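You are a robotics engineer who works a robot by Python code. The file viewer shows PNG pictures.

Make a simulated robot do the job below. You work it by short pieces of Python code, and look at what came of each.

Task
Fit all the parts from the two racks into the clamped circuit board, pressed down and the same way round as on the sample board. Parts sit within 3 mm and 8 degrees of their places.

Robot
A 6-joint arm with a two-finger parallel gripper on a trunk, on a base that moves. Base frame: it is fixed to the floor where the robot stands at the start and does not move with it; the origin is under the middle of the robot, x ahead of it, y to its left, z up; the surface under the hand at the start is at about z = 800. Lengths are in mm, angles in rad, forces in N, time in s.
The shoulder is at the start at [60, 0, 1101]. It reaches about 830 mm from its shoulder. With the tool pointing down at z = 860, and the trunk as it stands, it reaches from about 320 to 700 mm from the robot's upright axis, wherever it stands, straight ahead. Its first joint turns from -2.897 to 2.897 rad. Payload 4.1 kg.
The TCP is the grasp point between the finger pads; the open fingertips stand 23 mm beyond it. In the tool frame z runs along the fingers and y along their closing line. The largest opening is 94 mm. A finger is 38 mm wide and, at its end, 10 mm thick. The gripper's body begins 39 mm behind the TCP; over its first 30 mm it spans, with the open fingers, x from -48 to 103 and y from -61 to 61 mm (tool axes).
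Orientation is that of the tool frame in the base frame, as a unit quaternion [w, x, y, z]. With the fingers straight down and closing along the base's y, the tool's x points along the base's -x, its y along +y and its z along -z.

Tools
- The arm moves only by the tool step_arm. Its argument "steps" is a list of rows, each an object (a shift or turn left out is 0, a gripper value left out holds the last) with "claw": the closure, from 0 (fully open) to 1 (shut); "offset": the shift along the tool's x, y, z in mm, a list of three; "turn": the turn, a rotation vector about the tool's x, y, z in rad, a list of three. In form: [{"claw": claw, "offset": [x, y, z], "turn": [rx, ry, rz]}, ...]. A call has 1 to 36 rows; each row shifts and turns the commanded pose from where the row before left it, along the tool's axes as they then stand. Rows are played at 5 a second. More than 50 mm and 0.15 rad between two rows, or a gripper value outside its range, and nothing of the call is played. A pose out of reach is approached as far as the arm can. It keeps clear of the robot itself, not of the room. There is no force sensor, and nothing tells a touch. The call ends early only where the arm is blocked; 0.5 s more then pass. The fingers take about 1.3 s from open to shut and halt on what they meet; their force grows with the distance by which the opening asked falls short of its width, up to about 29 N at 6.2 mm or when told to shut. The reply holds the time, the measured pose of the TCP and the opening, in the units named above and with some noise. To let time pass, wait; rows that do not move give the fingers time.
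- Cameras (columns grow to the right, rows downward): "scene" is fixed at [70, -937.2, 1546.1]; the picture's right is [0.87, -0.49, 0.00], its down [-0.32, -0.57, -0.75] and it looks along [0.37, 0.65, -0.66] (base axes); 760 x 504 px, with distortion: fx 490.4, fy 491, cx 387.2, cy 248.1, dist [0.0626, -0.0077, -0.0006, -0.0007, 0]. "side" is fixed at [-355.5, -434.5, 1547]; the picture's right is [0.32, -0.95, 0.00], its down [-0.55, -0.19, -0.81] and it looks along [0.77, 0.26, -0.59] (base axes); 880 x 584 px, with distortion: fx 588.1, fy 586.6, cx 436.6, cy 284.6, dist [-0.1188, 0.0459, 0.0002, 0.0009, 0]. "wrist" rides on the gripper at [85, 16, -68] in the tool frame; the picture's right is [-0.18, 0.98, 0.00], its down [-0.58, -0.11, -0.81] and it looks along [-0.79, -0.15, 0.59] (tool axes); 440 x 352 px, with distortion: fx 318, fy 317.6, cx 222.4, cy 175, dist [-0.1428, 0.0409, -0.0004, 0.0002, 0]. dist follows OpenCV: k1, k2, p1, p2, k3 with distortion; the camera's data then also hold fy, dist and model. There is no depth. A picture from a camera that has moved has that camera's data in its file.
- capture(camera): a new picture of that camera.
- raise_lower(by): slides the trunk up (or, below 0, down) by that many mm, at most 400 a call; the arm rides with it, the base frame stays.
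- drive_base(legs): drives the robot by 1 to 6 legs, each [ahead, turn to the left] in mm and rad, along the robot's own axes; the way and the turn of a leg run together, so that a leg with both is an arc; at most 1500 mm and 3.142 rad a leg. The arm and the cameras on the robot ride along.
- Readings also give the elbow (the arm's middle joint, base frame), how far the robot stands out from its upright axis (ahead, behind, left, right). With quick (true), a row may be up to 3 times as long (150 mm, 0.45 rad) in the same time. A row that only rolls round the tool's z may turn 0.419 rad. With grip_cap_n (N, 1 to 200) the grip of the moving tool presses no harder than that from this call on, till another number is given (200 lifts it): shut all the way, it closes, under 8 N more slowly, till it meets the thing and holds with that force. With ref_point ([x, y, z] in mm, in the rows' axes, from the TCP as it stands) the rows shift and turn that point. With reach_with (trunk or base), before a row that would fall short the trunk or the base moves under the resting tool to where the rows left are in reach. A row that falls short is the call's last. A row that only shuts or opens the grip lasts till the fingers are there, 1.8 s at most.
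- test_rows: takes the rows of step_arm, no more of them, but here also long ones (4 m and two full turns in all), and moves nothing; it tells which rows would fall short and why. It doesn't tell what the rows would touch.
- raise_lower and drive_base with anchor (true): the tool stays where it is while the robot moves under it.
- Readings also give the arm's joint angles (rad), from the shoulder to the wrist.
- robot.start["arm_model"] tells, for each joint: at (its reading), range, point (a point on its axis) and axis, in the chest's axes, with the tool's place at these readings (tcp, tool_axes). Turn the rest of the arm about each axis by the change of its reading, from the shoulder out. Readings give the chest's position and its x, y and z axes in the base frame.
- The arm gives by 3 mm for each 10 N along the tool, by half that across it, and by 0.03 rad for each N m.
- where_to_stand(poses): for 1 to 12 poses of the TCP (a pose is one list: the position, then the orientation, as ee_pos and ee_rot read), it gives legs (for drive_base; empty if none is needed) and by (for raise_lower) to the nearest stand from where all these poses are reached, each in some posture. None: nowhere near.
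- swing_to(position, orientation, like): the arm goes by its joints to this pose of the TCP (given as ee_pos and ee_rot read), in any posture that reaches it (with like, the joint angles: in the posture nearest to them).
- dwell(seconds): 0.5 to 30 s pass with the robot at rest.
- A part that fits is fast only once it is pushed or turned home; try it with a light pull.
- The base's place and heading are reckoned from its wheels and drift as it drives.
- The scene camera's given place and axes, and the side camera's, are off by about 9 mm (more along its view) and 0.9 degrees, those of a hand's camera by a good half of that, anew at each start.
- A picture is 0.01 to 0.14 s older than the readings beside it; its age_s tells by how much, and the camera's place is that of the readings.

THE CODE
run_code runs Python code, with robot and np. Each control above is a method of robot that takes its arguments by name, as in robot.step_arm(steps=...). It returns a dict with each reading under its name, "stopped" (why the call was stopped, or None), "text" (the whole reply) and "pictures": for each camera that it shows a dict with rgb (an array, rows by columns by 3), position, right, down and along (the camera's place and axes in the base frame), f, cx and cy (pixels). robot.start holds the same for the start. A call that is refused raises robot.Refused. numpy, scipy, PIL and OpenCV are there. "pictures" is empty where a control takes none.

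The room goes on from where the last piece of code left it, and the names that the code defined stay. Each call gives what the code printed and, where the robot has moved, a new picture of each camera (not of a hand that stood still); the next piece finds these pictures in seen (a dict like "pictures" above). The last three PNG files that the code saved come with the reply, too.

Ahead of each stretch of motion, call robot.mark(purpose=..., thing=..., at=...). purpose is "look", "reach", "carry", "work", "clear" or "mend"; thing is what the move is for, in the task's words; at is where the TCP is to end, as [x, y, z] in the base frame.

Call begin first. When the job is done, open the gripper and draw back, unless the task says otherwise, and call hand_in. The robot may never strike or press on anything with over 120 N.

Request:
begin()

```text
The code runs in /workdir/runs/start0.
t: 0.0
ee_pos: [512.0, 159.4, 1047.6]
ee_rot: [0.0, 0.0, 1.0, 0.0]
finger_gap: 93.9
joint angles: [-0.34, 0.461, 0.0, 1.644, 0.0, 1.037, 0.34]
elbow: [220.7, 61.2, 1363.0]
trunk travel left (down, up): [-531.0, 59.0]
robot x, y, heading: [2.1, -2.9, 0.005]
stands out: [563.0, 255.0, 268.0, 268.0]
chest position: [-0.6, 0.0, 1100.2]
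chest axes: [[1.0, 0.0, 0.0], [0.0, 1.0, -0.0001], [0.0, 0.0001, 1.0]]
at 0 s; pictures: scene, wrist, side
```

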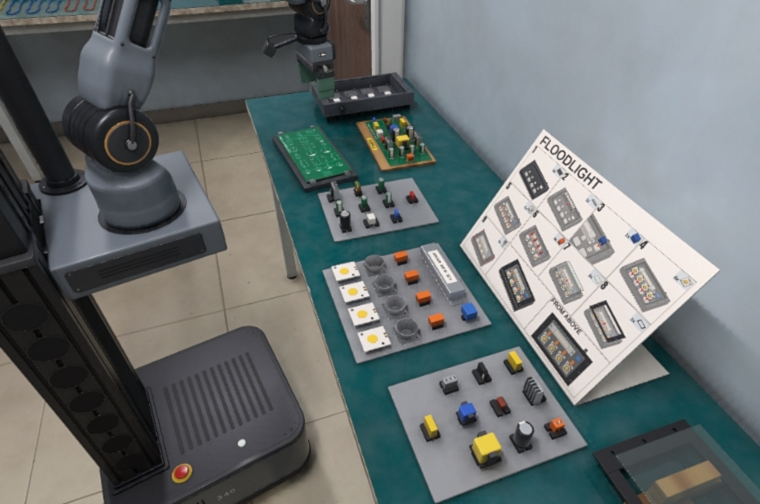

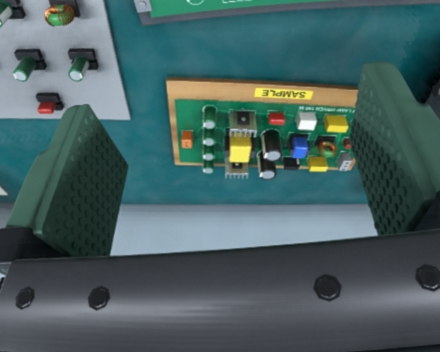

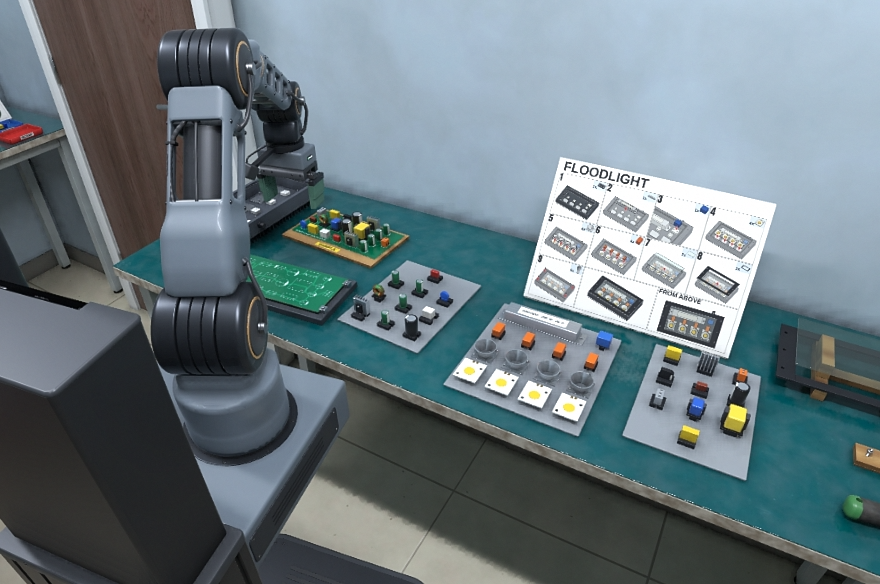

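```python
import numpy as np, cv2, os
from PIL import Image
print(os.getcwd())
s=robot.start
print(s.keys())
for k,v in s.items():
    if k not in('pictures','text'): print(k,v)
for k,p in s['pictures'].items():
    print(k,{a:(b if a!='rgb' else b.shape) for a,b in p.items()})
def crop(p,box,sc,name):
    rgb=p['rgb'] if isinstance(p,dict) else p
    x0,y0,x1,y1=box
    im=cv2.resize(np.ascontiguousarray(rgb[y0:y1,x0:x1]),None,fx=sc,fy=sc,interpolation=cv2.INTER_CUBIC)
    Image.fromarray(im).save(name)
crop(s['pictures']['scene'],(260,90,460,250),6,'a.png')
crop(s['pictures']['side'],(230,190,490,360),5,'b.png')
crop(s['pictures']['wrist'],(0,0,440,220),3,'c.png')
```

```text
/workdir/runs/start0
dict_keys(['stopped', 'text', 't', 'ee_pos', 'ee_rot', 'finger_gap', 'joint angles', 'elbow', 'trunk travel left (down, up)', 'robot x, y, heading', 'stands out', 'chest position', 'chest axes', 'pictures', 'arm_model'])
stopped None
t 0.0
ee_pos [512.0, 159.4, 1047.6]
ee_rot [0.0, 0.0, 1.0, 0.0]
finger_gap 93.9
joint angles [-0.34, 0.461, 0.0, 1.644, 0.0, 1.037, 0.34]
elbow [220.7, 61.2, 1363.0]
trunk travel left (down, up) [-531.0, 59.0]
robot x, y, heading [2.1, -2.9, 0.005]
stands out [563.0, 255.0, 268.0, 268.0]
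chest position [-0.6, 0.0, 1100.2]
chest axes [[1.0, 0.0, 0.0], [0.0, 1.0, -0.0001], [0.0, 0.0001, 1.0]]
arm_model {'at': [-0.33999, 0.46077, 0.0, 1.64445, 0.0, 1.03638, 0.33999], 'range': [[-2.86234, 2.86234], [-1.46608, 2.05949], [0.0, 0.0], [0.03491, 2.56563], [-2.86234, 2.86234], [-2.00713, 2.00713], [-3.00197, 3.00197]], 'point': [[60.0, -0.1, -160.8], [60.0, -0.1, 0.1], [99.2, 13.8, 84.0], [221.4, 57.0, 263.6], [326.3, 94.1, 239.9], [512.1, 159.8, 123.2], [512.1, 159.8, 53.2]], 'axis': [[0.0, 0.0001, -1.0], [-0.3335, 0.9427, 0.0001], [0.0, 0.0, 0.0], [-0.3335, 0.9427, 0.0001], [0.8113, 0.2871, -0.5093], [-0.3336, 0.9427, 0.0001], [0.0, 0.0001, -1.0]], 'slides': [False, False, False, False, False, False, False], 'tcp': [512.1, 159.9, -53.8], 'tool_axes': [[-1.0, 0.0, 0.0], [0.0, 1.0, 0.0001], [0.0, 0.0001, -1.0]]}
scene {'position': array([  70. , -937.2, 1546.1]), 'right': array([ 0.8705, -0.4921,  0.    ]), 'down': array([-0.3247, -0.5744, -0.7515]), 'along': array([ 0.3698,  0.6542, -0.6598]), 'f': 490.4, 'cx': 387.2, 'cy': 248.1, 'fy': 491.0, 'dist': array([ 0.0626, -0.0077, -0.0006, -0.0007,  0.    ]), 'model': 'radial', 'age_s': 0.05, 'rgb': (504, 760, 3)}
wrist {'position': array([ 427.8,  175.8, 1114.9]), 'right': array([1.834e-01, 9.830e-01, 9.000e-04]), 'down': array([ 0.5807, -0.109 ,  0.8068]), 'along': array([ 0.7932, -0.1474, -0.5908]), 'f': 318.0, 'cx': 222.4, 'cy': 175.0, 'fy': 317.6, 'dist': array([-0.1428,  0.0409, -0.0004,  0.0002,  0.    ]), 'model': 'radial', 'age_s': 0.035, 'rgb': (352, 440, 3)}
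side {'position': array([-355.5, -434.5, 1547. ]), 'right': array([ 0.3244, -0.9459,  0.    ]), 'down': array([-0.5546, -0.1902, -0.8101]), 'along': array([ 0.7663,  0.2627, -0.5863]), 'f': 588.1, 'cx': 436.6, 'cy': 284.6, 'fy': 586.6, 'dist': array([-0.1188,  0.0459,  0.0002,  0.0009,  0.    ]), 'model': 'radial', 'age_s': 0.06, 'rgb': (584, 880, 3)}
at 0 s; pictures: a.png, b.png, c.png
```

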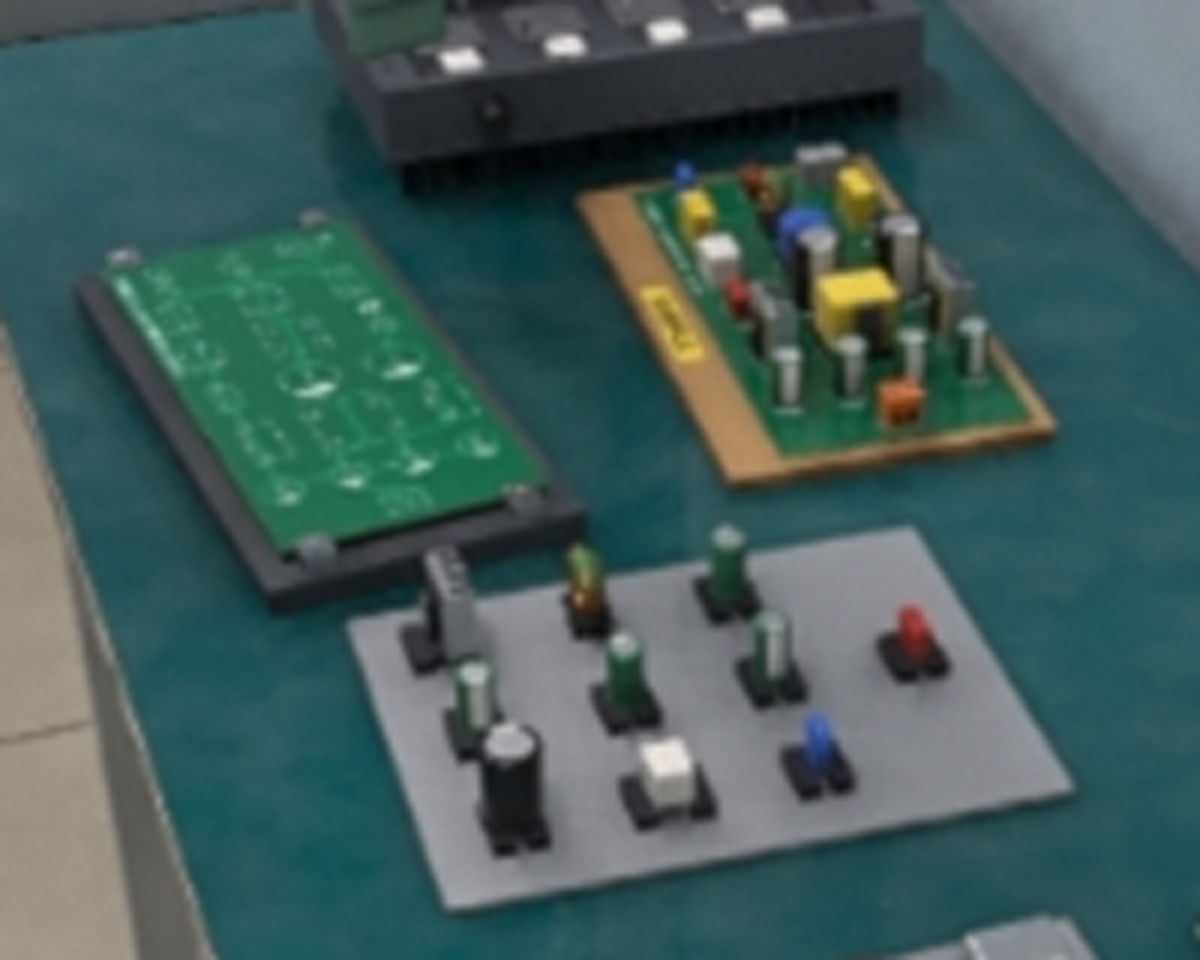

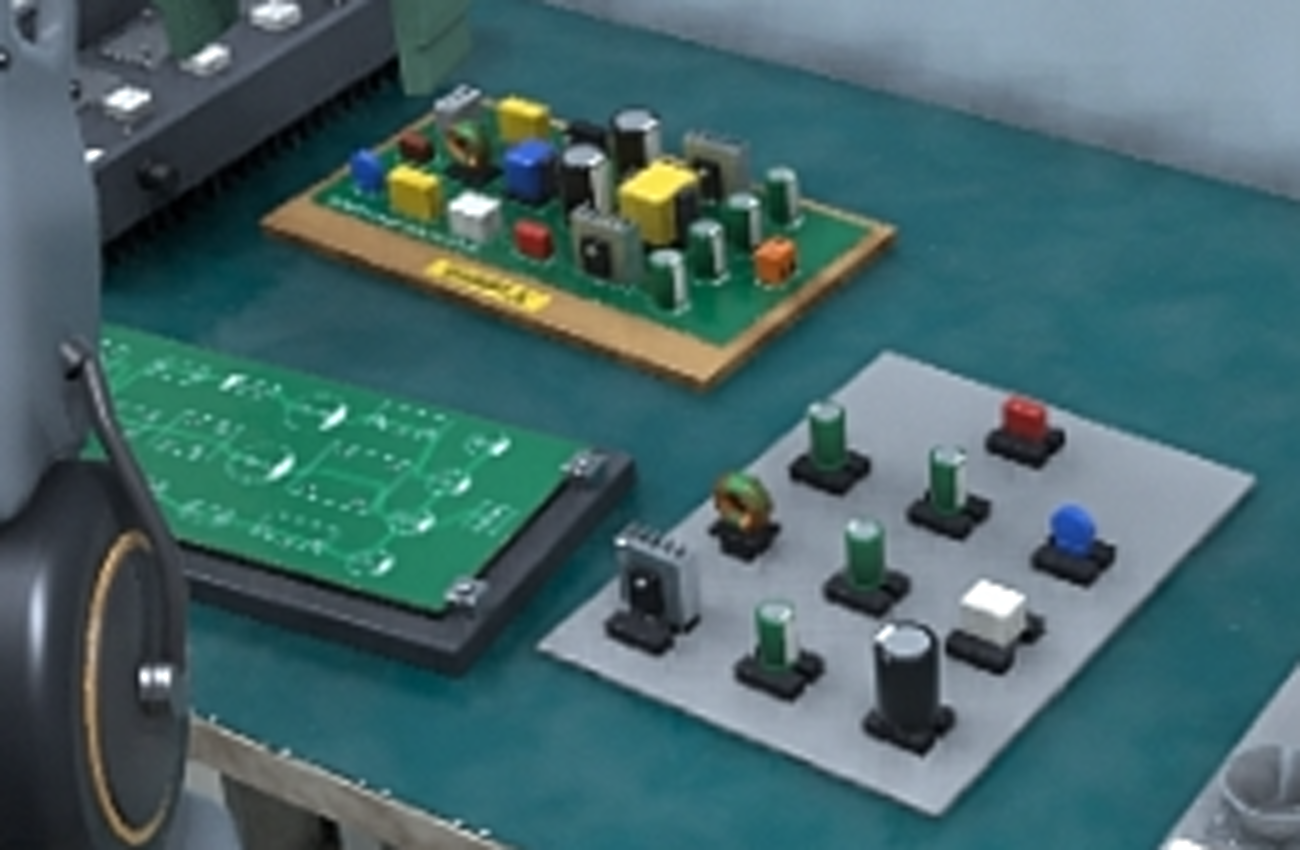

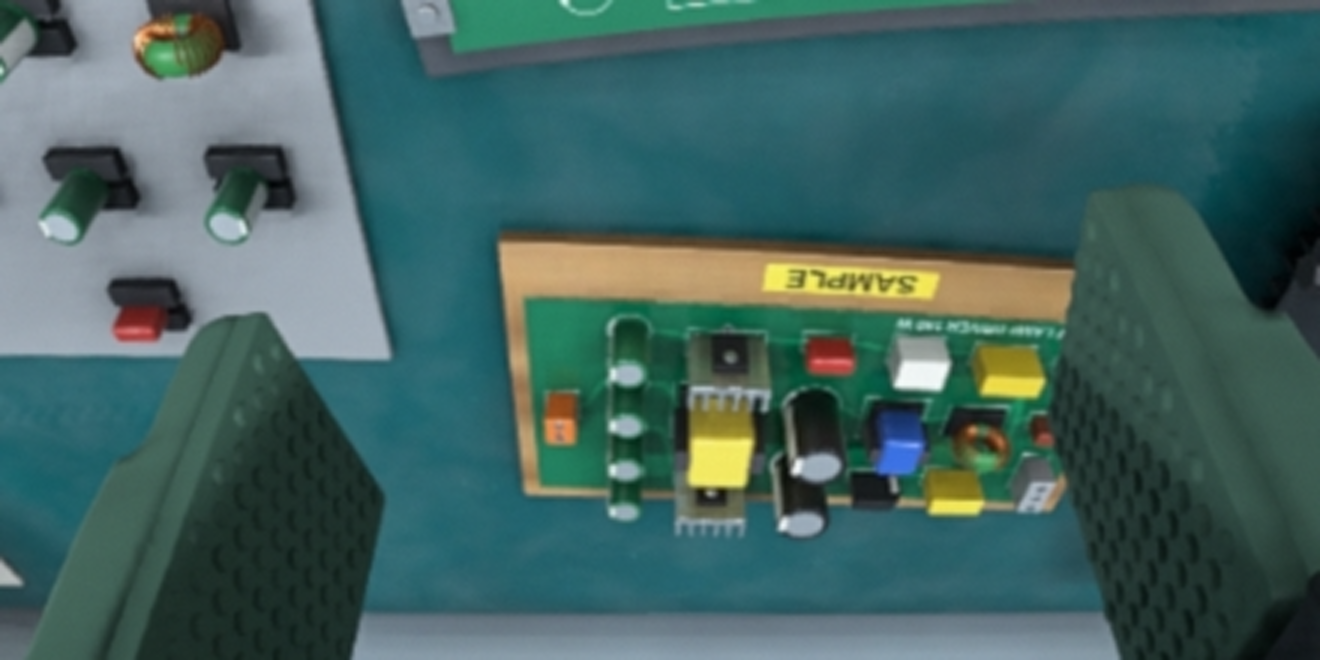

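```python
crop(s['pictures']['scene'],(380,330,600,504),6,'a.png')
crop(s['pictures']['side'],(610,330,780,490),7,'b.png')
def K(p): return np.array([[p['f'],0,p['cx']],[0,p.get('fy',p['f']),p['cy']],[0,0,1.]])
def Rc(p): return np.array([p['right'],p['down'],p['along']])
def ray(p,uv):
    uv=np.array(uv,float).reshape(-1,1,2)
    n=cv2.undistortPointsIter(uv,K(p),np.array(p['dist'],float),None,None,(3,50,1e-9)).reshape(-1,2)
    d=np.c_[n,np.ones(len(n))]@Rc(p)
    return d/np.linalg.norm(d,axis=1)[:,None]
def onz(p,uv,z):
    d=ray(p,uv); o=np.array(p['position'])
    return o+d*((z-o[2])/d[:,2])[:,None]
def proj(p,X):
    X=np.array(X,float).reshape(-1,3)
    c=(X-p['position'])@Rc(p).T
    return cv2.projectPoints(c,np.zeros(3),np.zeros(3),K(p),np.array(p['dist'],float))[0].reshape(-1,2)
def tri(obs):
    A=np.zeros((3,3));b=np.zeros(3)
    for p,uv in obs:
        d=ray(p,uv)[0];M=np.eye(3)-np.outer(d,d);A+=M;b+=M@p['position']
    X=np.linalg.solve(A,b)
    return X,[np.round(proj(p,X)[0]-uv,1) for p,uv in obs]
np.set_printoptions(suppress=True,precision=2,linewidth=150)
sc=s['pictures']['scene'];sd=s['pictures']['side'];w0=s['pictures']['wrist']
f1=lambda x,y:(260+(x+.5)/6-.5,90+(y+.5)/6-.5)
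f2=lambda x,y:(230+(x+.5)/5-.5,190+(y+.5)/5-.5)
f3=lambda x,y:((x+.5)/3-.5,(y+.5)/3-.5)
for n,a,b in [('r1a',(348,622),(538,648)),('r1b',(447,908),(937,815)),('r1c',(1074,790),(1256,479)),('r1d',(912,526),(886,351)),('sa',(730,482),(706,380)),('sb',(1056,425),(896,228)),('sc',(578,197),(263,217)),('bd',(280,556),(440,612))]:
    print(n,tri([(sc,f1(*a)),(sd,f2(*b))]))
print(onz(w0,[f3(391,358),f3(500,235),f3(524,494)],803))
for uv in [(389,386),(435,502),(586,446),(531,346)]: print(onz(sc,uv,803))
for uv in [(623,435),(745,479),(761,377),(656,344)]: print(onz(sd,uv,803))
```

```text
r1a (array([417.36,  35.31, 830.12]), [array([-0.4,  1.8]), array([-0.4, -2.3])])
r1b (array([ 379.8 , -144.43,  825.43]), [array([-0.2,  0.8]), array([-0.2, -1. ])])
r1c (array([ 629.74, -194.98,  818.04]), [array([-0.3,  1.3]), array([-0.3, -1.5])])
r1d (array([665.32, -12.85, 824.55]), [array([-0.5,  2. ]), array([-0.4, -2.4])])
sa (array([608.07,  49.16, 831.36]), [array([-0.4,  1.9]), array([-0.4, -2.3])])
sb (array([762.79,  20.04, 828.02]), [array([-0.5,  2.3]), array([-0.4, -2.7])])
sc (array([661.4 , 304.9 , 838.78]), [array([-0.5,  2.5]), array([-0.5, -3.1])])
bd (array([402.77,  67.65, 849.69]), [array([-0.3,  1.5]), array([-0.4, -2. ])])
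[[697.    -1.54 803.  ]
 [642.64  68.36 803.  ]
 [804.14  28.04 803.  ]]
[[ 311.08 -517.15  803.  ]]
[[ 275.36 -713.19  803.  ]]
[[ 526.36 -758.24  803.  ]]
[[ 583.72 -572.3   803.  ]]
[[ 321.62 -520.53  803.  ]]
[[ 290.51 -709.03  803.  ]]
[[ 536.22 -754.25  803.  ]]
[[ 569.08 -562.88  803.  ]]
at 0 s; pictures: a.png, b.png
```

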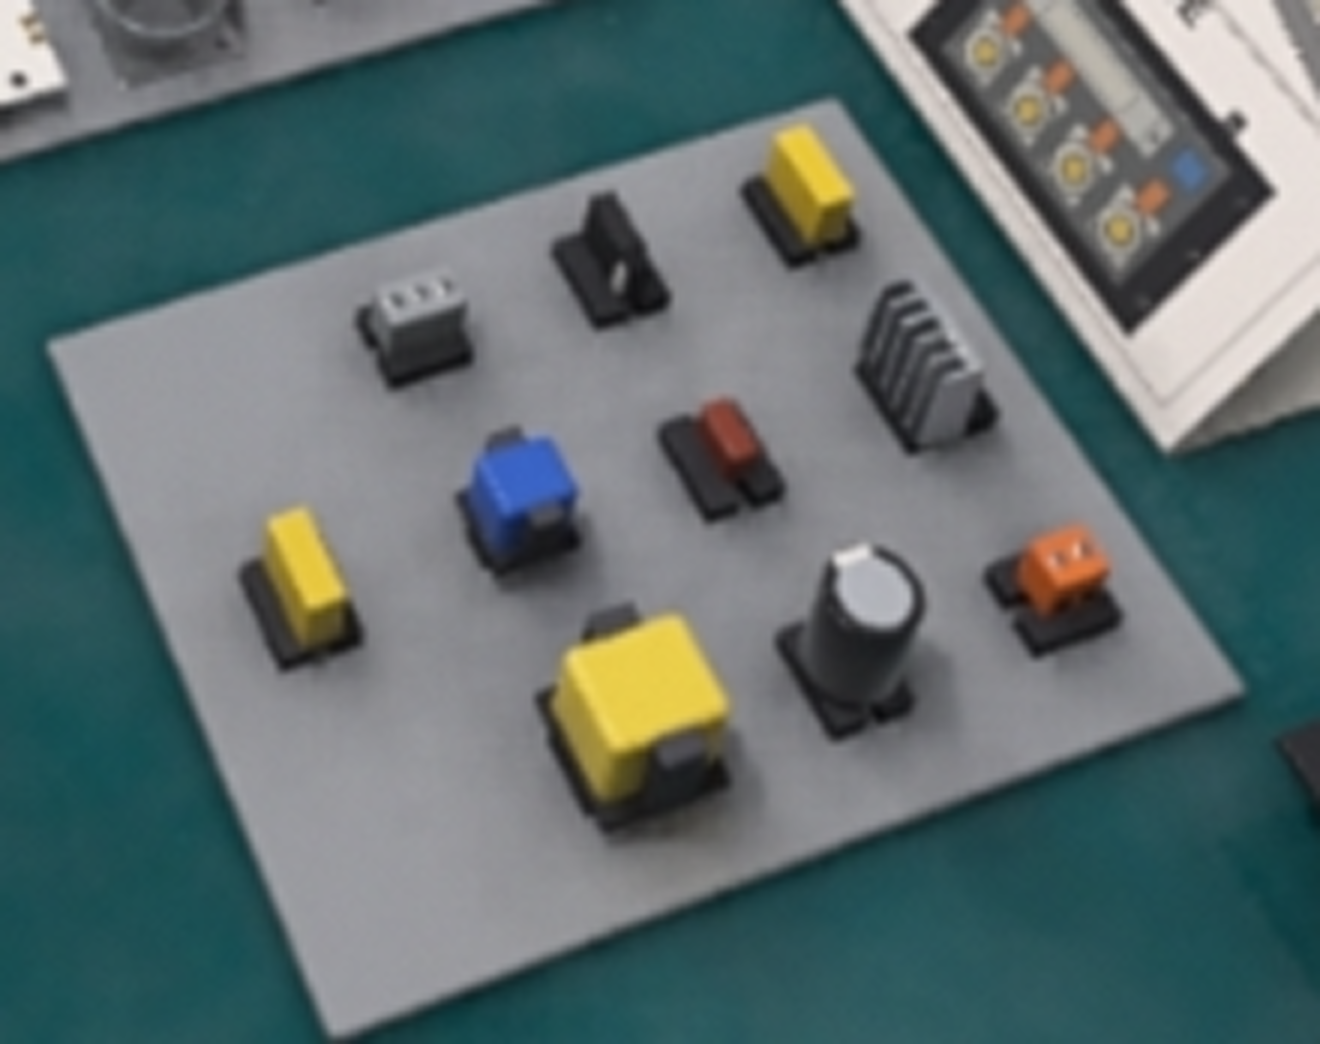

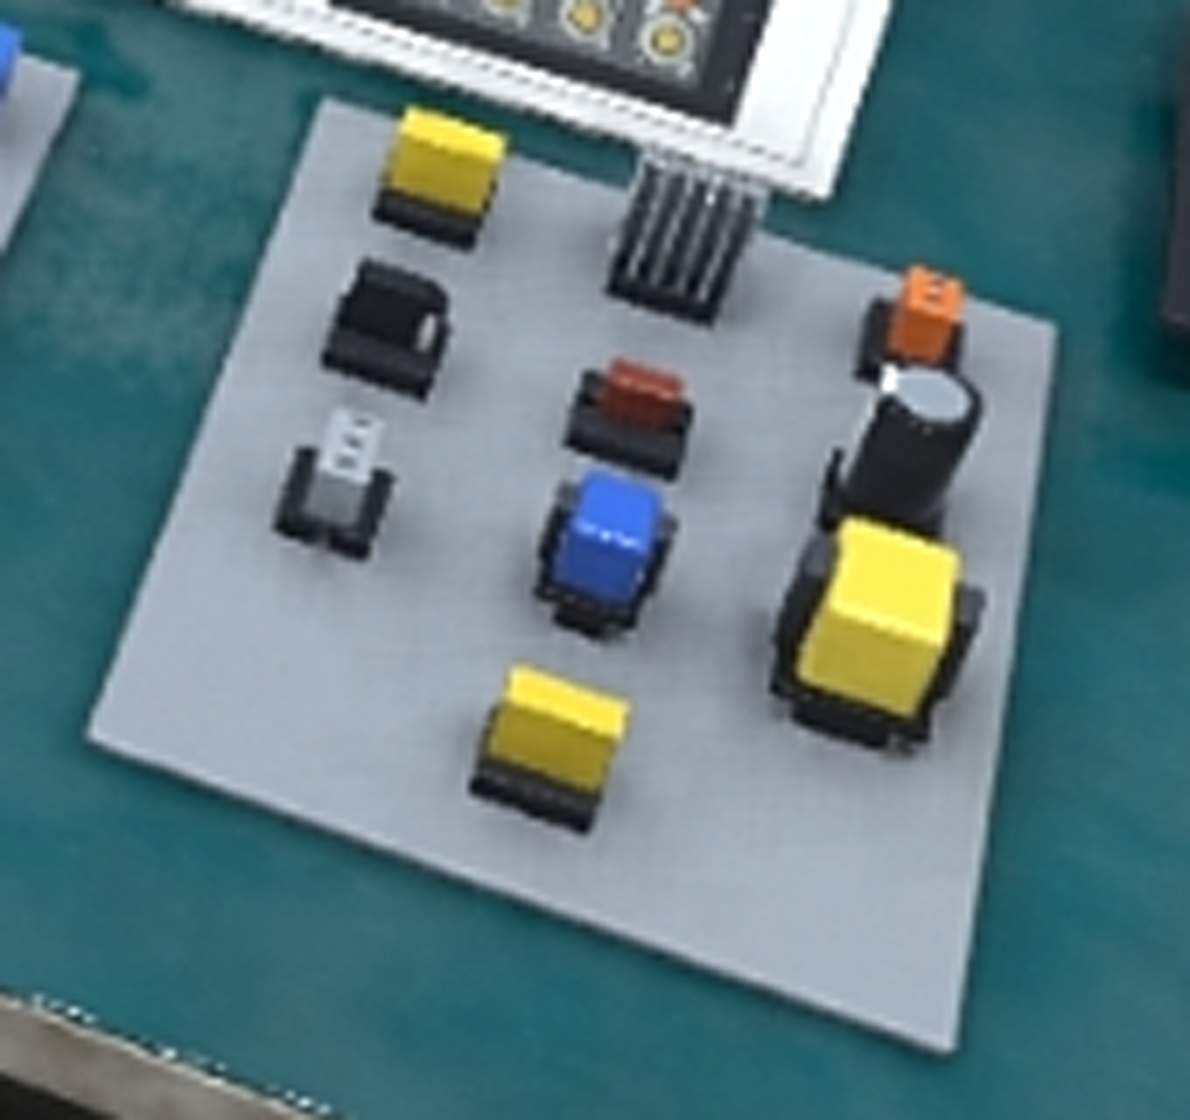

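```python
import time,pickle
def cap(cam,n=6):
    acc=[];rs=[]
    for i in range(n):
        r=robot.capture(camera=cam); acc.append(r['pictures'][cam]['rgb'].astype(np.float32)); rs.append(r)
    p=dict(r['pictures'][cam]); p['rgb']=np.clip(np.mean(acc,0)+.5,0,255).astype(np.uint8); p['f32']=np.mean(acc,0)
    p['rs']=[{k:v for k,v in x.items() if k!='pictures'} for x in rs]
    p['poses']=[{k:v for k,v in x['pictures'][cam].items() if k!='rgb'} for x in rs]
    return p
t0=time.time()
SC0=cap('scene',8);SD0=cap('side',8);W0=cap('wrist',8)
print(time.time()-t0)
print(W0['rs'][0]['text'])
for a,b in zip(W0['rs'],W0['poses']): print(a.get('ee_pos'),a.get('ee_rot'),b['position'],b['along'])
crop(SC0,(350,105,445,180),12,'a.png')
crop(SD0,(275,200,415,272),10,'b.png')
crop(W0,(160,70,370,190),6,'c.png')
```

```text
10.980729818344116
taken
None None [ 427.8  175.8 1114.9] [ 0.79 -0.15 -0.59]
None None [ 427.8  175.8 1114.9] [ 0.79 -0.15 -0.59]
None None [ 427.8  175.8 1114.9] [ 0.79 -0.15 -0.59]
None None [ 427.8  175.8 1114.9] [ 0.79 -0.15 -0.59]
None None [ 427.8  175.8 1114.9] [ 0.79 -0.15 -0.59]
None None [ 427.8  175.8 1114.9] [ 0.79 -0.15 -0.59]
None None [ 427.8  175.8 1114.9] [ 0.79 -0.15 -0.59]
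None None [ 427.8  175.8 1114.9] [ 0.79 -0.15 -0.59]
at 0 s; pictures: a.png, b.png, c.png
```

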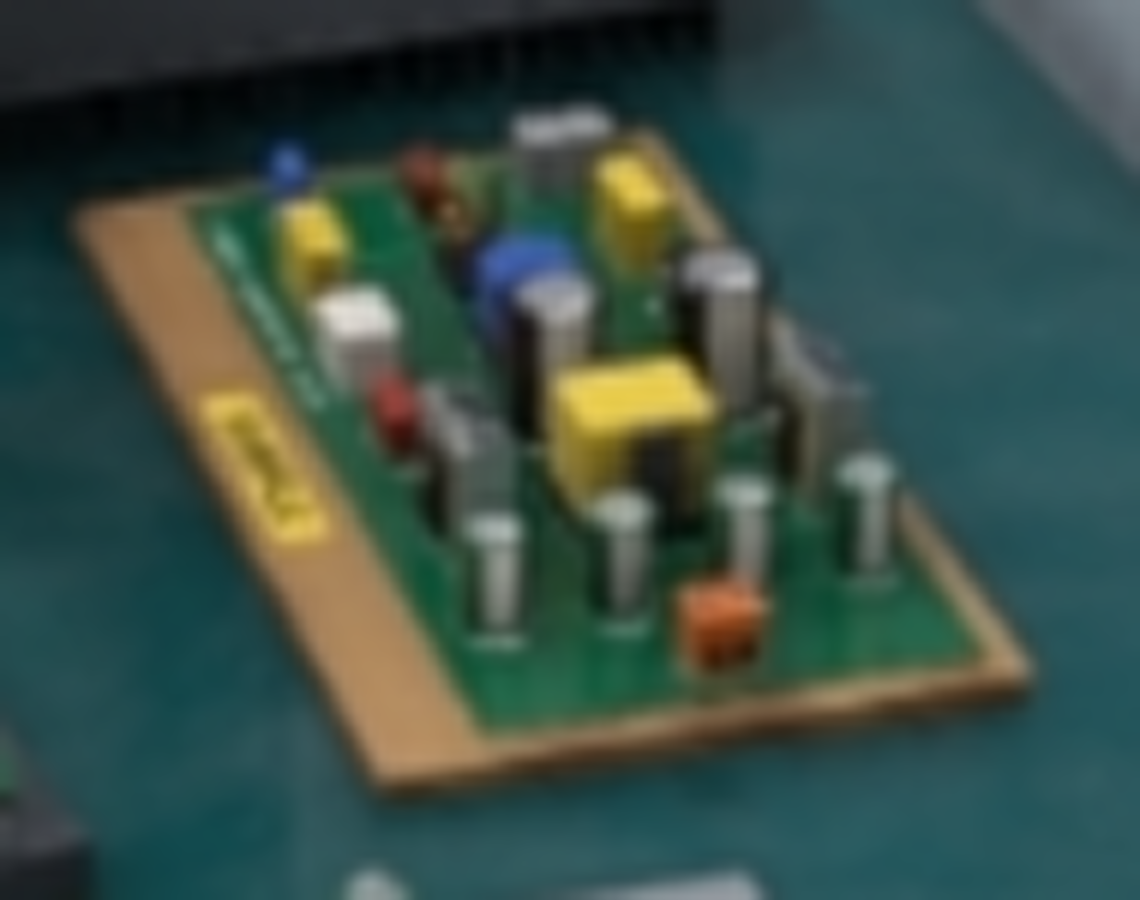

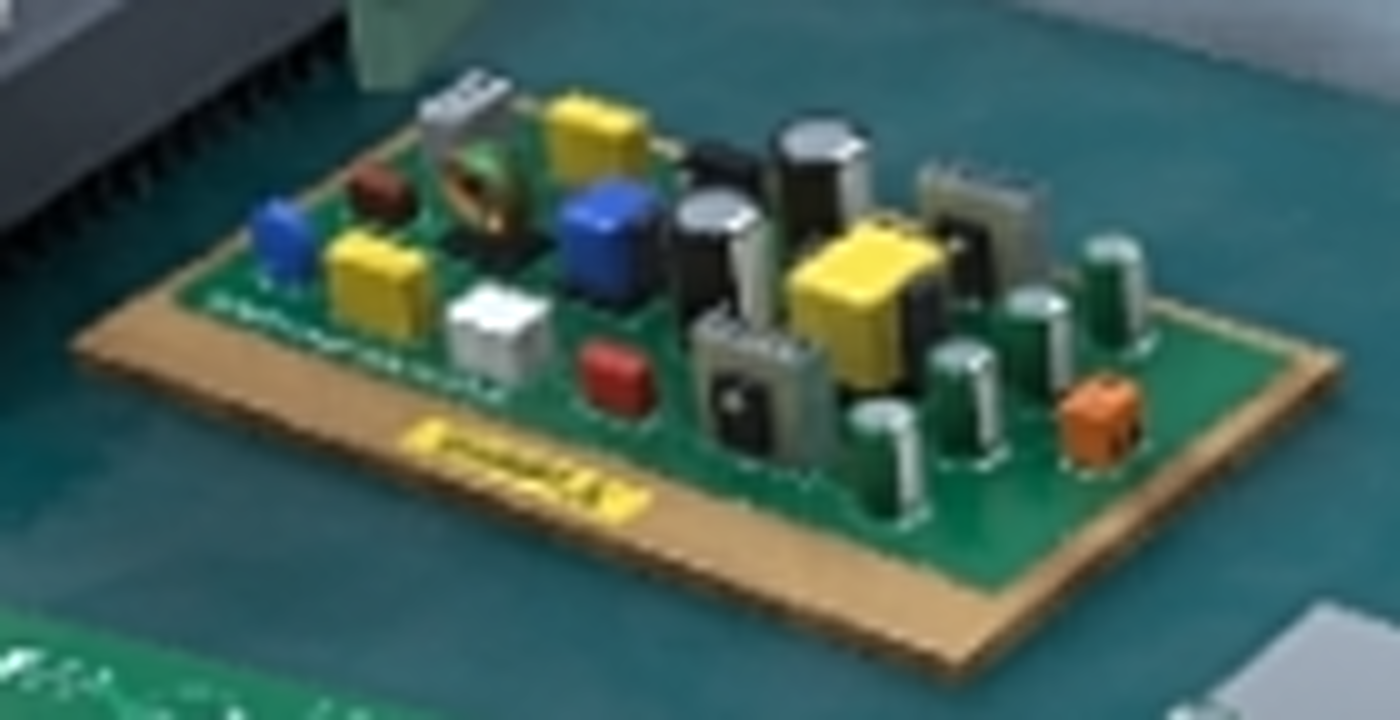

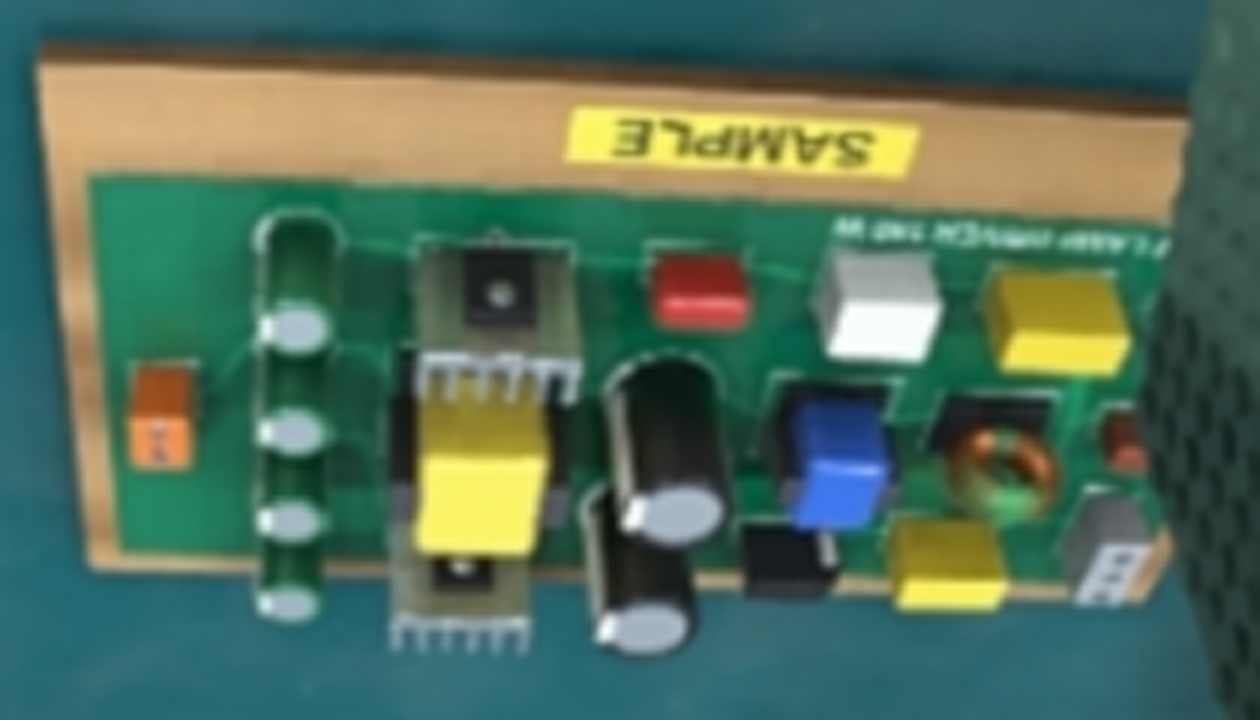

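```python
from scipy.spatial.transform import Rotation as Rot
from scipy.optimize import least_squares
def adj(p,x):
    q=dict(p); R=Rot.from_rotvec(x[3:6]).as_matrix()
    q['position']=p['position']+x[:3]
    for k in('right','down','along'): q[k]=R@p[k]
    return q
g1=lambda x,y:(380+(x+.5)/6-.5,330+(y+.5)/6-.5)
g2=lambda x,y:(610+(x+.5)/7-.5,330+(y+.5)/7-.5)
pts=[('r1a',803,f1(348,622),f2(538,648),None),('r1b',803,f1(447,908),f2(937,815),None),('r1c',803,f1(1074,790),f2(1256,479),None),('r1d',803,f1(912,526),f2(886,351),f3(391,358)),
('sa',None,f1(730,482),f2(706,380),f3(500,237)),('sb',None,f1(1056,425),f2(896,228),f3(524,494)),('sc',None,f1(578,197),f2(263,217),None),('bd',None,f1(280,556),f2(440,612),None),
('fix',None,f1(585,512),f2(634,457),f3(427,75)),('bd2',None,f1(550,478),f2(598,448),f3(453,52)),
('r2a',803,g1(48,345),g2(87,735),None),('r2b',803,g1(333,1040),g2(953,1050),None),('r2c',803,g1(1246,688),g2(1057,326),None),('r2d',803,g1(835,97),g2(324,98),None)]
def res(x):
    a=adj(sc,x[:6]);b=adj(sd,x[6:12]);c=adj(w0,x[12:18]);r=[]
    for i,(n,z,u1,u2,u3) in enumerate(pts):
        X=x[18+3*i:21+3*i]
        r+=list((proj(a,X)[0]-u1)/.4)+list((proj(b,X)[0]-u2)/.4)
        if u3: r+=list((proj(c,X)[0]-u3)/.5)
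        if z: r.append((X[2]-z)/.5)
    r+=list(x[:3]/6)+list(x[3:6]/.01)+list(x[6:9]/6)+list(x[9:12]/.01)+list(x[12:15]/3)+list(x[15:18]/.005)
    return np.array(r)
x0=np.r_[np.zeros(18),np.concatenate([onz(sc,p[2],803)[0] for p in pts])]
o=least_squares(res,x0);print(o.cost,o.x[:18])
for i,p in enumerate(pts): print(p[0],o.x[18+3*i:21+3*i])
scA=adj(sc,o.x[:6]);sdA=adj(sd,o.x[6:12])
print('board corners',onz(scA,[f1(105,272),f1(348,222),f1(550,478),f1(280,556)],820))
print('table edge',onz(scA,[(246,100),(300,270),(375,500)],800))
print('sheet',onz(scA,[(461,245),(575,405)],800),tri([(scA,(543,129)),(sdA,(560,156))]),tri([(scA,(719,270)),(sdA,(776,203))]))
R1={'hsA':(645,625),'tor':(745,535),'g1':(830,468),'g2':(778,672),'g3':(866,587),'g4':(948,513),'red':(1025,440),'bkA':(908,722),'white':(995,640),'disc':(1074,558)}
for k,v in R1.items(): print(k,onz(sdA,f2(*v),812)[0])
R2={'gray':(415,340),'bridge':(610,275),'y2':(800,212),'y1':(300,605),'blueT':(520,520),'fuse':(720,462),'hsB':(928,395),'yelT':(635,752),'bkB':(845,678),'orange':(1053,600)}
for k,v in R2.items(): print(k,onz(scA,g1(*v),812)[0])
```

```text
19.984635251264397 [  8.75   9.99  -7.42  -0.01  -0.    -0.01 -13.72  -4.02  10.62   0.01  -0.    -0.     1.24  -1.49  -1.54   0.     0.     0.  ]
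r1a [445.6   56.16 802.93]
r1b [ 402.43 -133.6   803.  ]
r1c [ 651.91 -191.03  802.9 ]
r1d [695.5   -0.31 803.21]
sa [641.31  68.68 805.7 ]
sb [794.19  32.01 808.8 ]
sc [703.77 339.77 808.45]
bd [432.24  91.63 821.52]
fix [567.07  68.3  813.76]
bd2 [557.3   82.18 823.34]
r2a [ 319.02 -522.57  802.94]
r2b [ 284.85 -715.84  803.01]
r2c [ 537.13 -760.6   803.06]
r2d [ 571.59 -567.42  802.98]
board corners [[454.83 360.48 820.  ]
 [579.24 350.15 820.  ]
 [561.28  91.05 820.  ]
 [432.41  92.8  820.  ]]
table edge [[ 459.    667.17  800.  ]
 [ 299.53 -180.37  800.  ]
 [ 213.49 -669.37  800.  ]]
sheet [[ 649.51 -285.55  800.  ]
 [ 573.07 -702.72  800.  ]] (array([ 793.63, -313.27, 1065.5 ]), [array([ 0.1, -0.6]), array([0.1, 0.5])]) (array([ 718.46, -729.2 , 1065.87]), [array([ 0.3, -1.1]), array([0.2, 0.8])])
hsA [462.42  14.88 812.  ]
tor [531.73   0.42 812.  ]
g1 [588.5  -15.47 812.  ]
g2 [451.93 -48.24 812.  ]
g3 [514.52 -61.35 812.  ]
g4 [573.65 -75.76 812.  ]
red [635.5  -89.33 812.  ]
bkA [ 439.75 -108.2   812.  ]
white [ 498.51 -123.46  812.  ]
disc [ 560.48 -136.66  812.  ]
gray [ 406.22 -577.79  812.  ]
bridge [ 467.2  -587.99  812.  ]
y2 [ 528.84 -598.25  812.  ]
y1 [ 334.48 -626.89  812.  ]
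blueT [ 398.84 -636.04  812.  ]
fuse [ 456.35 -649.03  812.  ]
hsB [ 519.59 -661.25  812.  ]
yelT [ 385.99 -700.17  812.  ]
bkB [ 444.75 -711.34  812.  ]
orange [ 506.17 -721.67  812.  ]
at 0 s; pictures: none, as the robot has not moved
```

```python
from scipy.spatial.transform import Slerp
def q2R(q): return Rot.from_quat([q[1],q[2],q[3],q[0]]).as_matrix()
def R2q(R):
    q=Rot.from_matrix(R).as_quat(); return [q[3],q[0],q[1],q[2]]
RD=np.diag([-1.,1,-1])
def Rz(a): return Rot.from_rotvec([0,0,a]).as_matrix()
def Ry(a): return Rot.from_rotvec([0,a,0]).as_matrix()
def Rtool(yaw,tilt=0.): return Rz(yaw)@Ry(tilt)@RD
D=np.pi/180
# commanded state: position, yaw, tilt, claw
CMD={'p':np.array(s['ee_pos'],float),'yaw':0.,'tilt':0.,'claw':0.}
R0=q2R(s['ee_rot'])
camt0=R0.T@(w0['position']-np.array(s['ee_pos'])); camR0=Rc(w0)@R0
print(camt0,camR0)
def rows_from(states,start=None):
    c=start or CMD; p=c['p'].copy(); R=Rtool(c['yaw'],c['tilt']); rows=[]
    for st in states:
        R2=Rtool(st[3],st[4]); 
        rows.append({'claw':float(np.clip(st[5],0,1)),'offset':[float(v) for v in R.T@(st[:3]-p)],'turn':[float(v) for v in Rot.from_matrix(R.T@R2).as_rotvec()]})
        p=np.array(st[:3]);R=R2
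    return rows
def cur(): return np.r_[CMD['p'],CMD['yaw'],CMD['tilt'],CMD['claw']]
def path(wps,vmax=46.,wmax=0.142,acc=16.,blend=25.,vend=None,start=None):
    """wps: states [x,y,z,yaw,tilt,claw]; corners are rounded, speed eases in and out"""
    P=[cur() if start is None else np.array(start,float)]+[np.array(w,float) for w in wps]
    dense=[P[0]]
    for i in range(1,len(P)):
        a,b=P[i-1],P[i]
        if i<len(P)-1:
            c=P[i+1]; l1=np.linalg.norm((b-a)[:3]);l2=np.linalg.norm((c-b)[:3])
            r=min(blend,l1*.5,l2*.5); A=b+(a-b)*r/max(l1,1e-6);C=b+(c-b)*r/max(l2,1e-6)
            last=dense[-1]
            dense+=[last+(A-last)*t for t in np.linspace(0,1,60)[1:]]
            dense+=[(1-t)**2*A+2*t*(1-t)*b+t*t*C for t in np.linspace(0,1,30)[1:]]
        else:
            last=dense[-1]; dense+=[last+(b-last)*t for t in np.linspace(0,1,60)[1:]]
    dense=np.array(dense); d=np.diff(dense,axis=0)
    ds=np.maximum(np.linalg.norm(d[:,:3],axis=1),np.hypot(d[:,3],d[:,4])*vmax/wmax)+1e-9
    S=np.r_[0,np.cumsum(ds)]; L=S[-1]
    g=np.linspace(0,L,800); gm=(g[1:]+g[:-1])/2
    v=np.minimum(vmax,np.minimum(np.sqrt(2*acc*gm)+1,np.sqrt(2*(vend or acc)*(L-gm))+1))
    T=np.r_[0,np.cumsum(np.diff(g)/v)]; n=max(1,int(np.ceil(T[-1])))
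    ss=np.interp(np.arange(1,n+1)*T[-1]/n,T,g)
    return np.array([np.interp(ss,S,dense[:,k]) for k in range(6)]).T
LOG=[]
def play(states,**kw):
    states=np.array(states)
    for i in range(0,len(states),36):
        ch=states[i:i+36]
        r=robot.step_arm(steps=rows_from(ch),**kw)
        CMD.update(p=ch[-1,:3].copy(),yaw=ch[-1,3],tilt=ch[-1,4],claw=ch[-1,5])
        e=np.array(r['ee_pos'])-CMD['p']; er=Rot.from_matrix(q2R(r['ee_rot'])@Rtool(CMD['yaw'],CMD['tilt']).T).as_rotvec()
        LOG.append((cur(),{k:v for k,v in r.items() if k!='pictures'}))
        print('t',r['t'],'rows',len(ch),'pos',r['ee_pos'],'err',e,'roterr(mrad)',er*1000,'gap',r['finger_gap'],'stopped',r['stopped'])
        if r['stopped']: 
            print(r['text']); raise RuntimeError('stopped')
    return r
def look_pose(target,dist,row,col,yaw,tilt):
    R=Rtool(yaw,tilt); d=ray(w0,[(col,row)])[0]@R0  # tool axes
    cam=np.array(target)-dist*(R@d); return cam-R@camt0
pA=look_pose((512,288,822),192,112,232,6.5*D,28*D);pB=look_pose((502,158,822),192,112,232,6.5*D,28*D);print(pA,pB,Rtool(0,28*D)[:,2])
st=path([np.r_[pA,6.5*D,28*D,0]]);print(len(st))
print(robot.test_rows(steps=rows_from(np.r_[st,[np.r_[pB,6.5*D,28*D,0]]]))['text'])
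```

```text
[ 84.2  16.4 -67.3] [[-0.18  0.98 -0.  ]
 [-0.58 -0.11 -0.81]
 [-0.79 -0.15  0.59]]
[507.52 289.14 908.31] [497.52 159.14 908.31] [-0.47  0.   -0.88]
7
every row is in reach
at 0 s; pictures: scene, wrist, side
```

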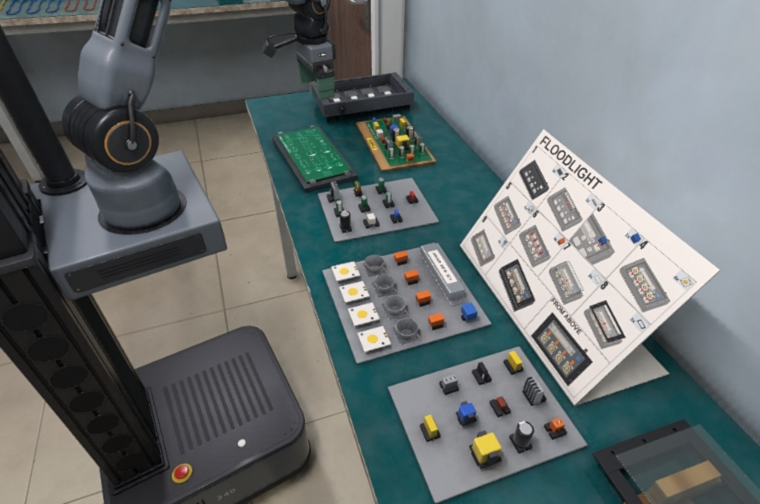

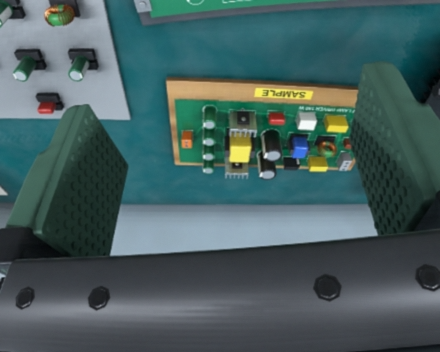

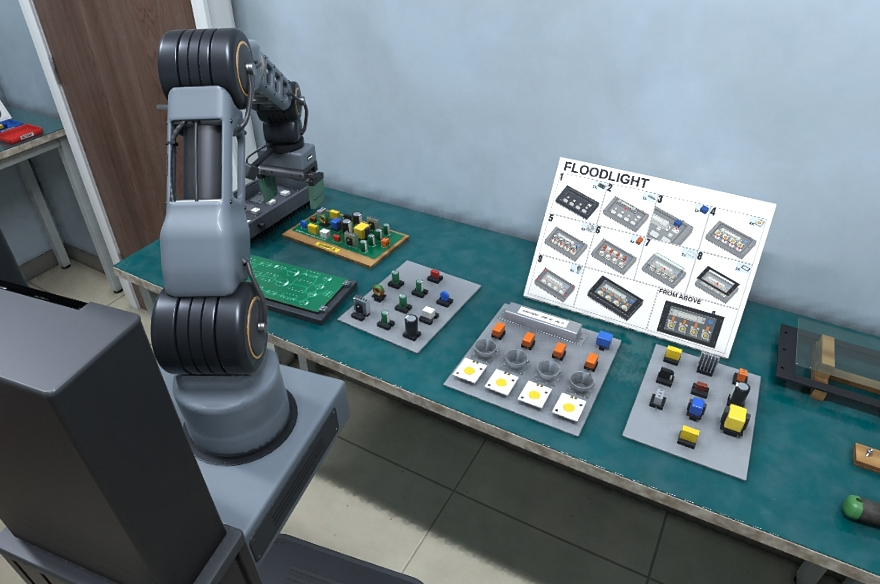

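```python
robot.mark(purpose='look',thing='clamped circuit board',at=[float(v) for v in pA])
r=play(st)
V={}
def snap(name,r,n=6):
    p=cap('wrist',n); p['r']={k:v for k,v in r.items() if k!='pictures'}; p['cmd']=cur(); p['first']={k:v for k,v in r['pictures']['wrist'].items() if k!='rgb'} if r.get('pictures') and 'wrist' in r['pictures'] else None
    V[name]=p; pickle.dump(p,open(f'v_{name}.pkl','wb'))
    return p
p=snap('A',r)
print(r['text'])
print(p['first']['position'],[x['position'] for x in p['poses']])
crop(p,(0,0,440,250),3.5,'a.png')
```

```text
t 1.9 rows 7 pos [506.3, 290.7, 906.7] err [-1.22  1.56 -1.61] roterr(mrad) [-1.83 -3.21  2.55] gap 93.9 stopped None
t: 1.9
ee_pos: [506.3, 290.7, 906.7]
ee_rot: [-0.24, -0.056, 0.969, -0.015]
finger_gap: 93.9
joint angles: [-0.517, 1.136, 0.0, 0.955, 0.182, 1.506, 0.346]
elbow: [318.1, 146.6, 1199.0]
joints allow a turn about the tool's z of: [2.618, -3.316]
trunk travel left (down, up): [-531.0, 59.0]
robot x, y, heading: [2.1, -2.9, 0.005]
stands out: [651.0, 255.0, 356.0, 268.0]
chest position: [-0.6, 0.1, 1100.2]
chest axes: [[1.0, 0.0, -0.0001], [0.0, 1.0, -0.0001], [0.0001, 0.0001, 1.0]]
Traceback (most recent call last):
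  File "code6", line 11, in <module>
    print(p['first']['position'],[x['position'] for x in p['poses']])
          ~~~~~~~~~~^^^^^^^^^^^^
TypeError: 'NoneType' object is not subscriptable
at 2 s; pictures: scene, wrist, side
```

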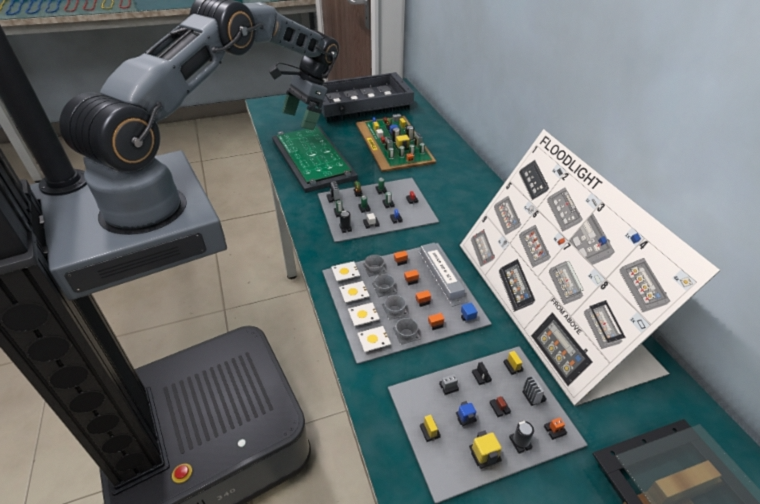

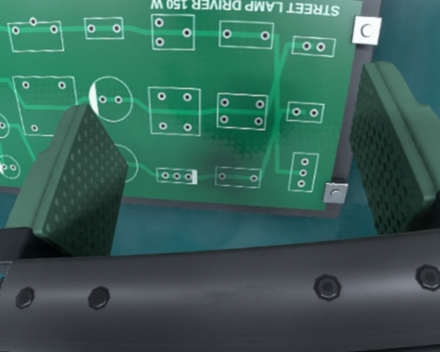

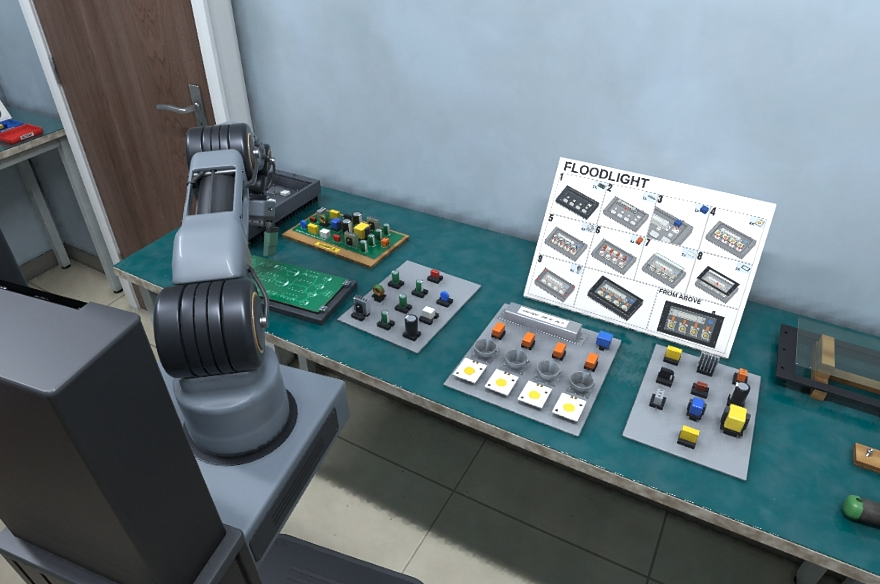

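```python
print([x['position'] for x in V['A']['poses']],seen['wrist']['position'])
crop(V['A'],(0,0,440,250),3.5,'a.png')
robot.mark(purpose='look',thing='clamped circuit board',at=[float(v) for v in pB])
pB=pB+np.array([-6,0,0])
r=play(path([np.r_[pB,6.5*D,28*D,0]]))
p=snap('B',r); print([x['position'] for x in p['poses']])
crop(p,(0,0,440,250),3.5,'b.png')
```

```text
[array([ 462.7,  299.8, 1007.8]), array([ 462.7,  299.8, 1007.8]), array([ 462.7,  299.8, 1007.8]), array([ 462.7,  299.8, 1007.8]), array([ 462.7,  299.8, 1007.8]), array([ 462.7,  299.8, 1007.8])] [ 462.7  299.8 1007.8]
t 3.5 rows 6 pos [490.9, 158.4, 906.5] err [-0.62 -0.74 -1.81] roterr(mrad) [ 2.52 -2.96  3.53] gap 93.9 stopped None
[array([ 446.1,  168.1, 1005.7]), array([ 446.1,  168.1, 1005.7]), array([ 446.1,  168.1, 1005.7]), array([ 446.1,  168.1, 1005.7]), array([ 446.1,  168.1, 1005.7]), array([ 446.1,  168.1, 1005.7])]
at 4 s; pictures: scene, wrist, side, a.png, b.png
```

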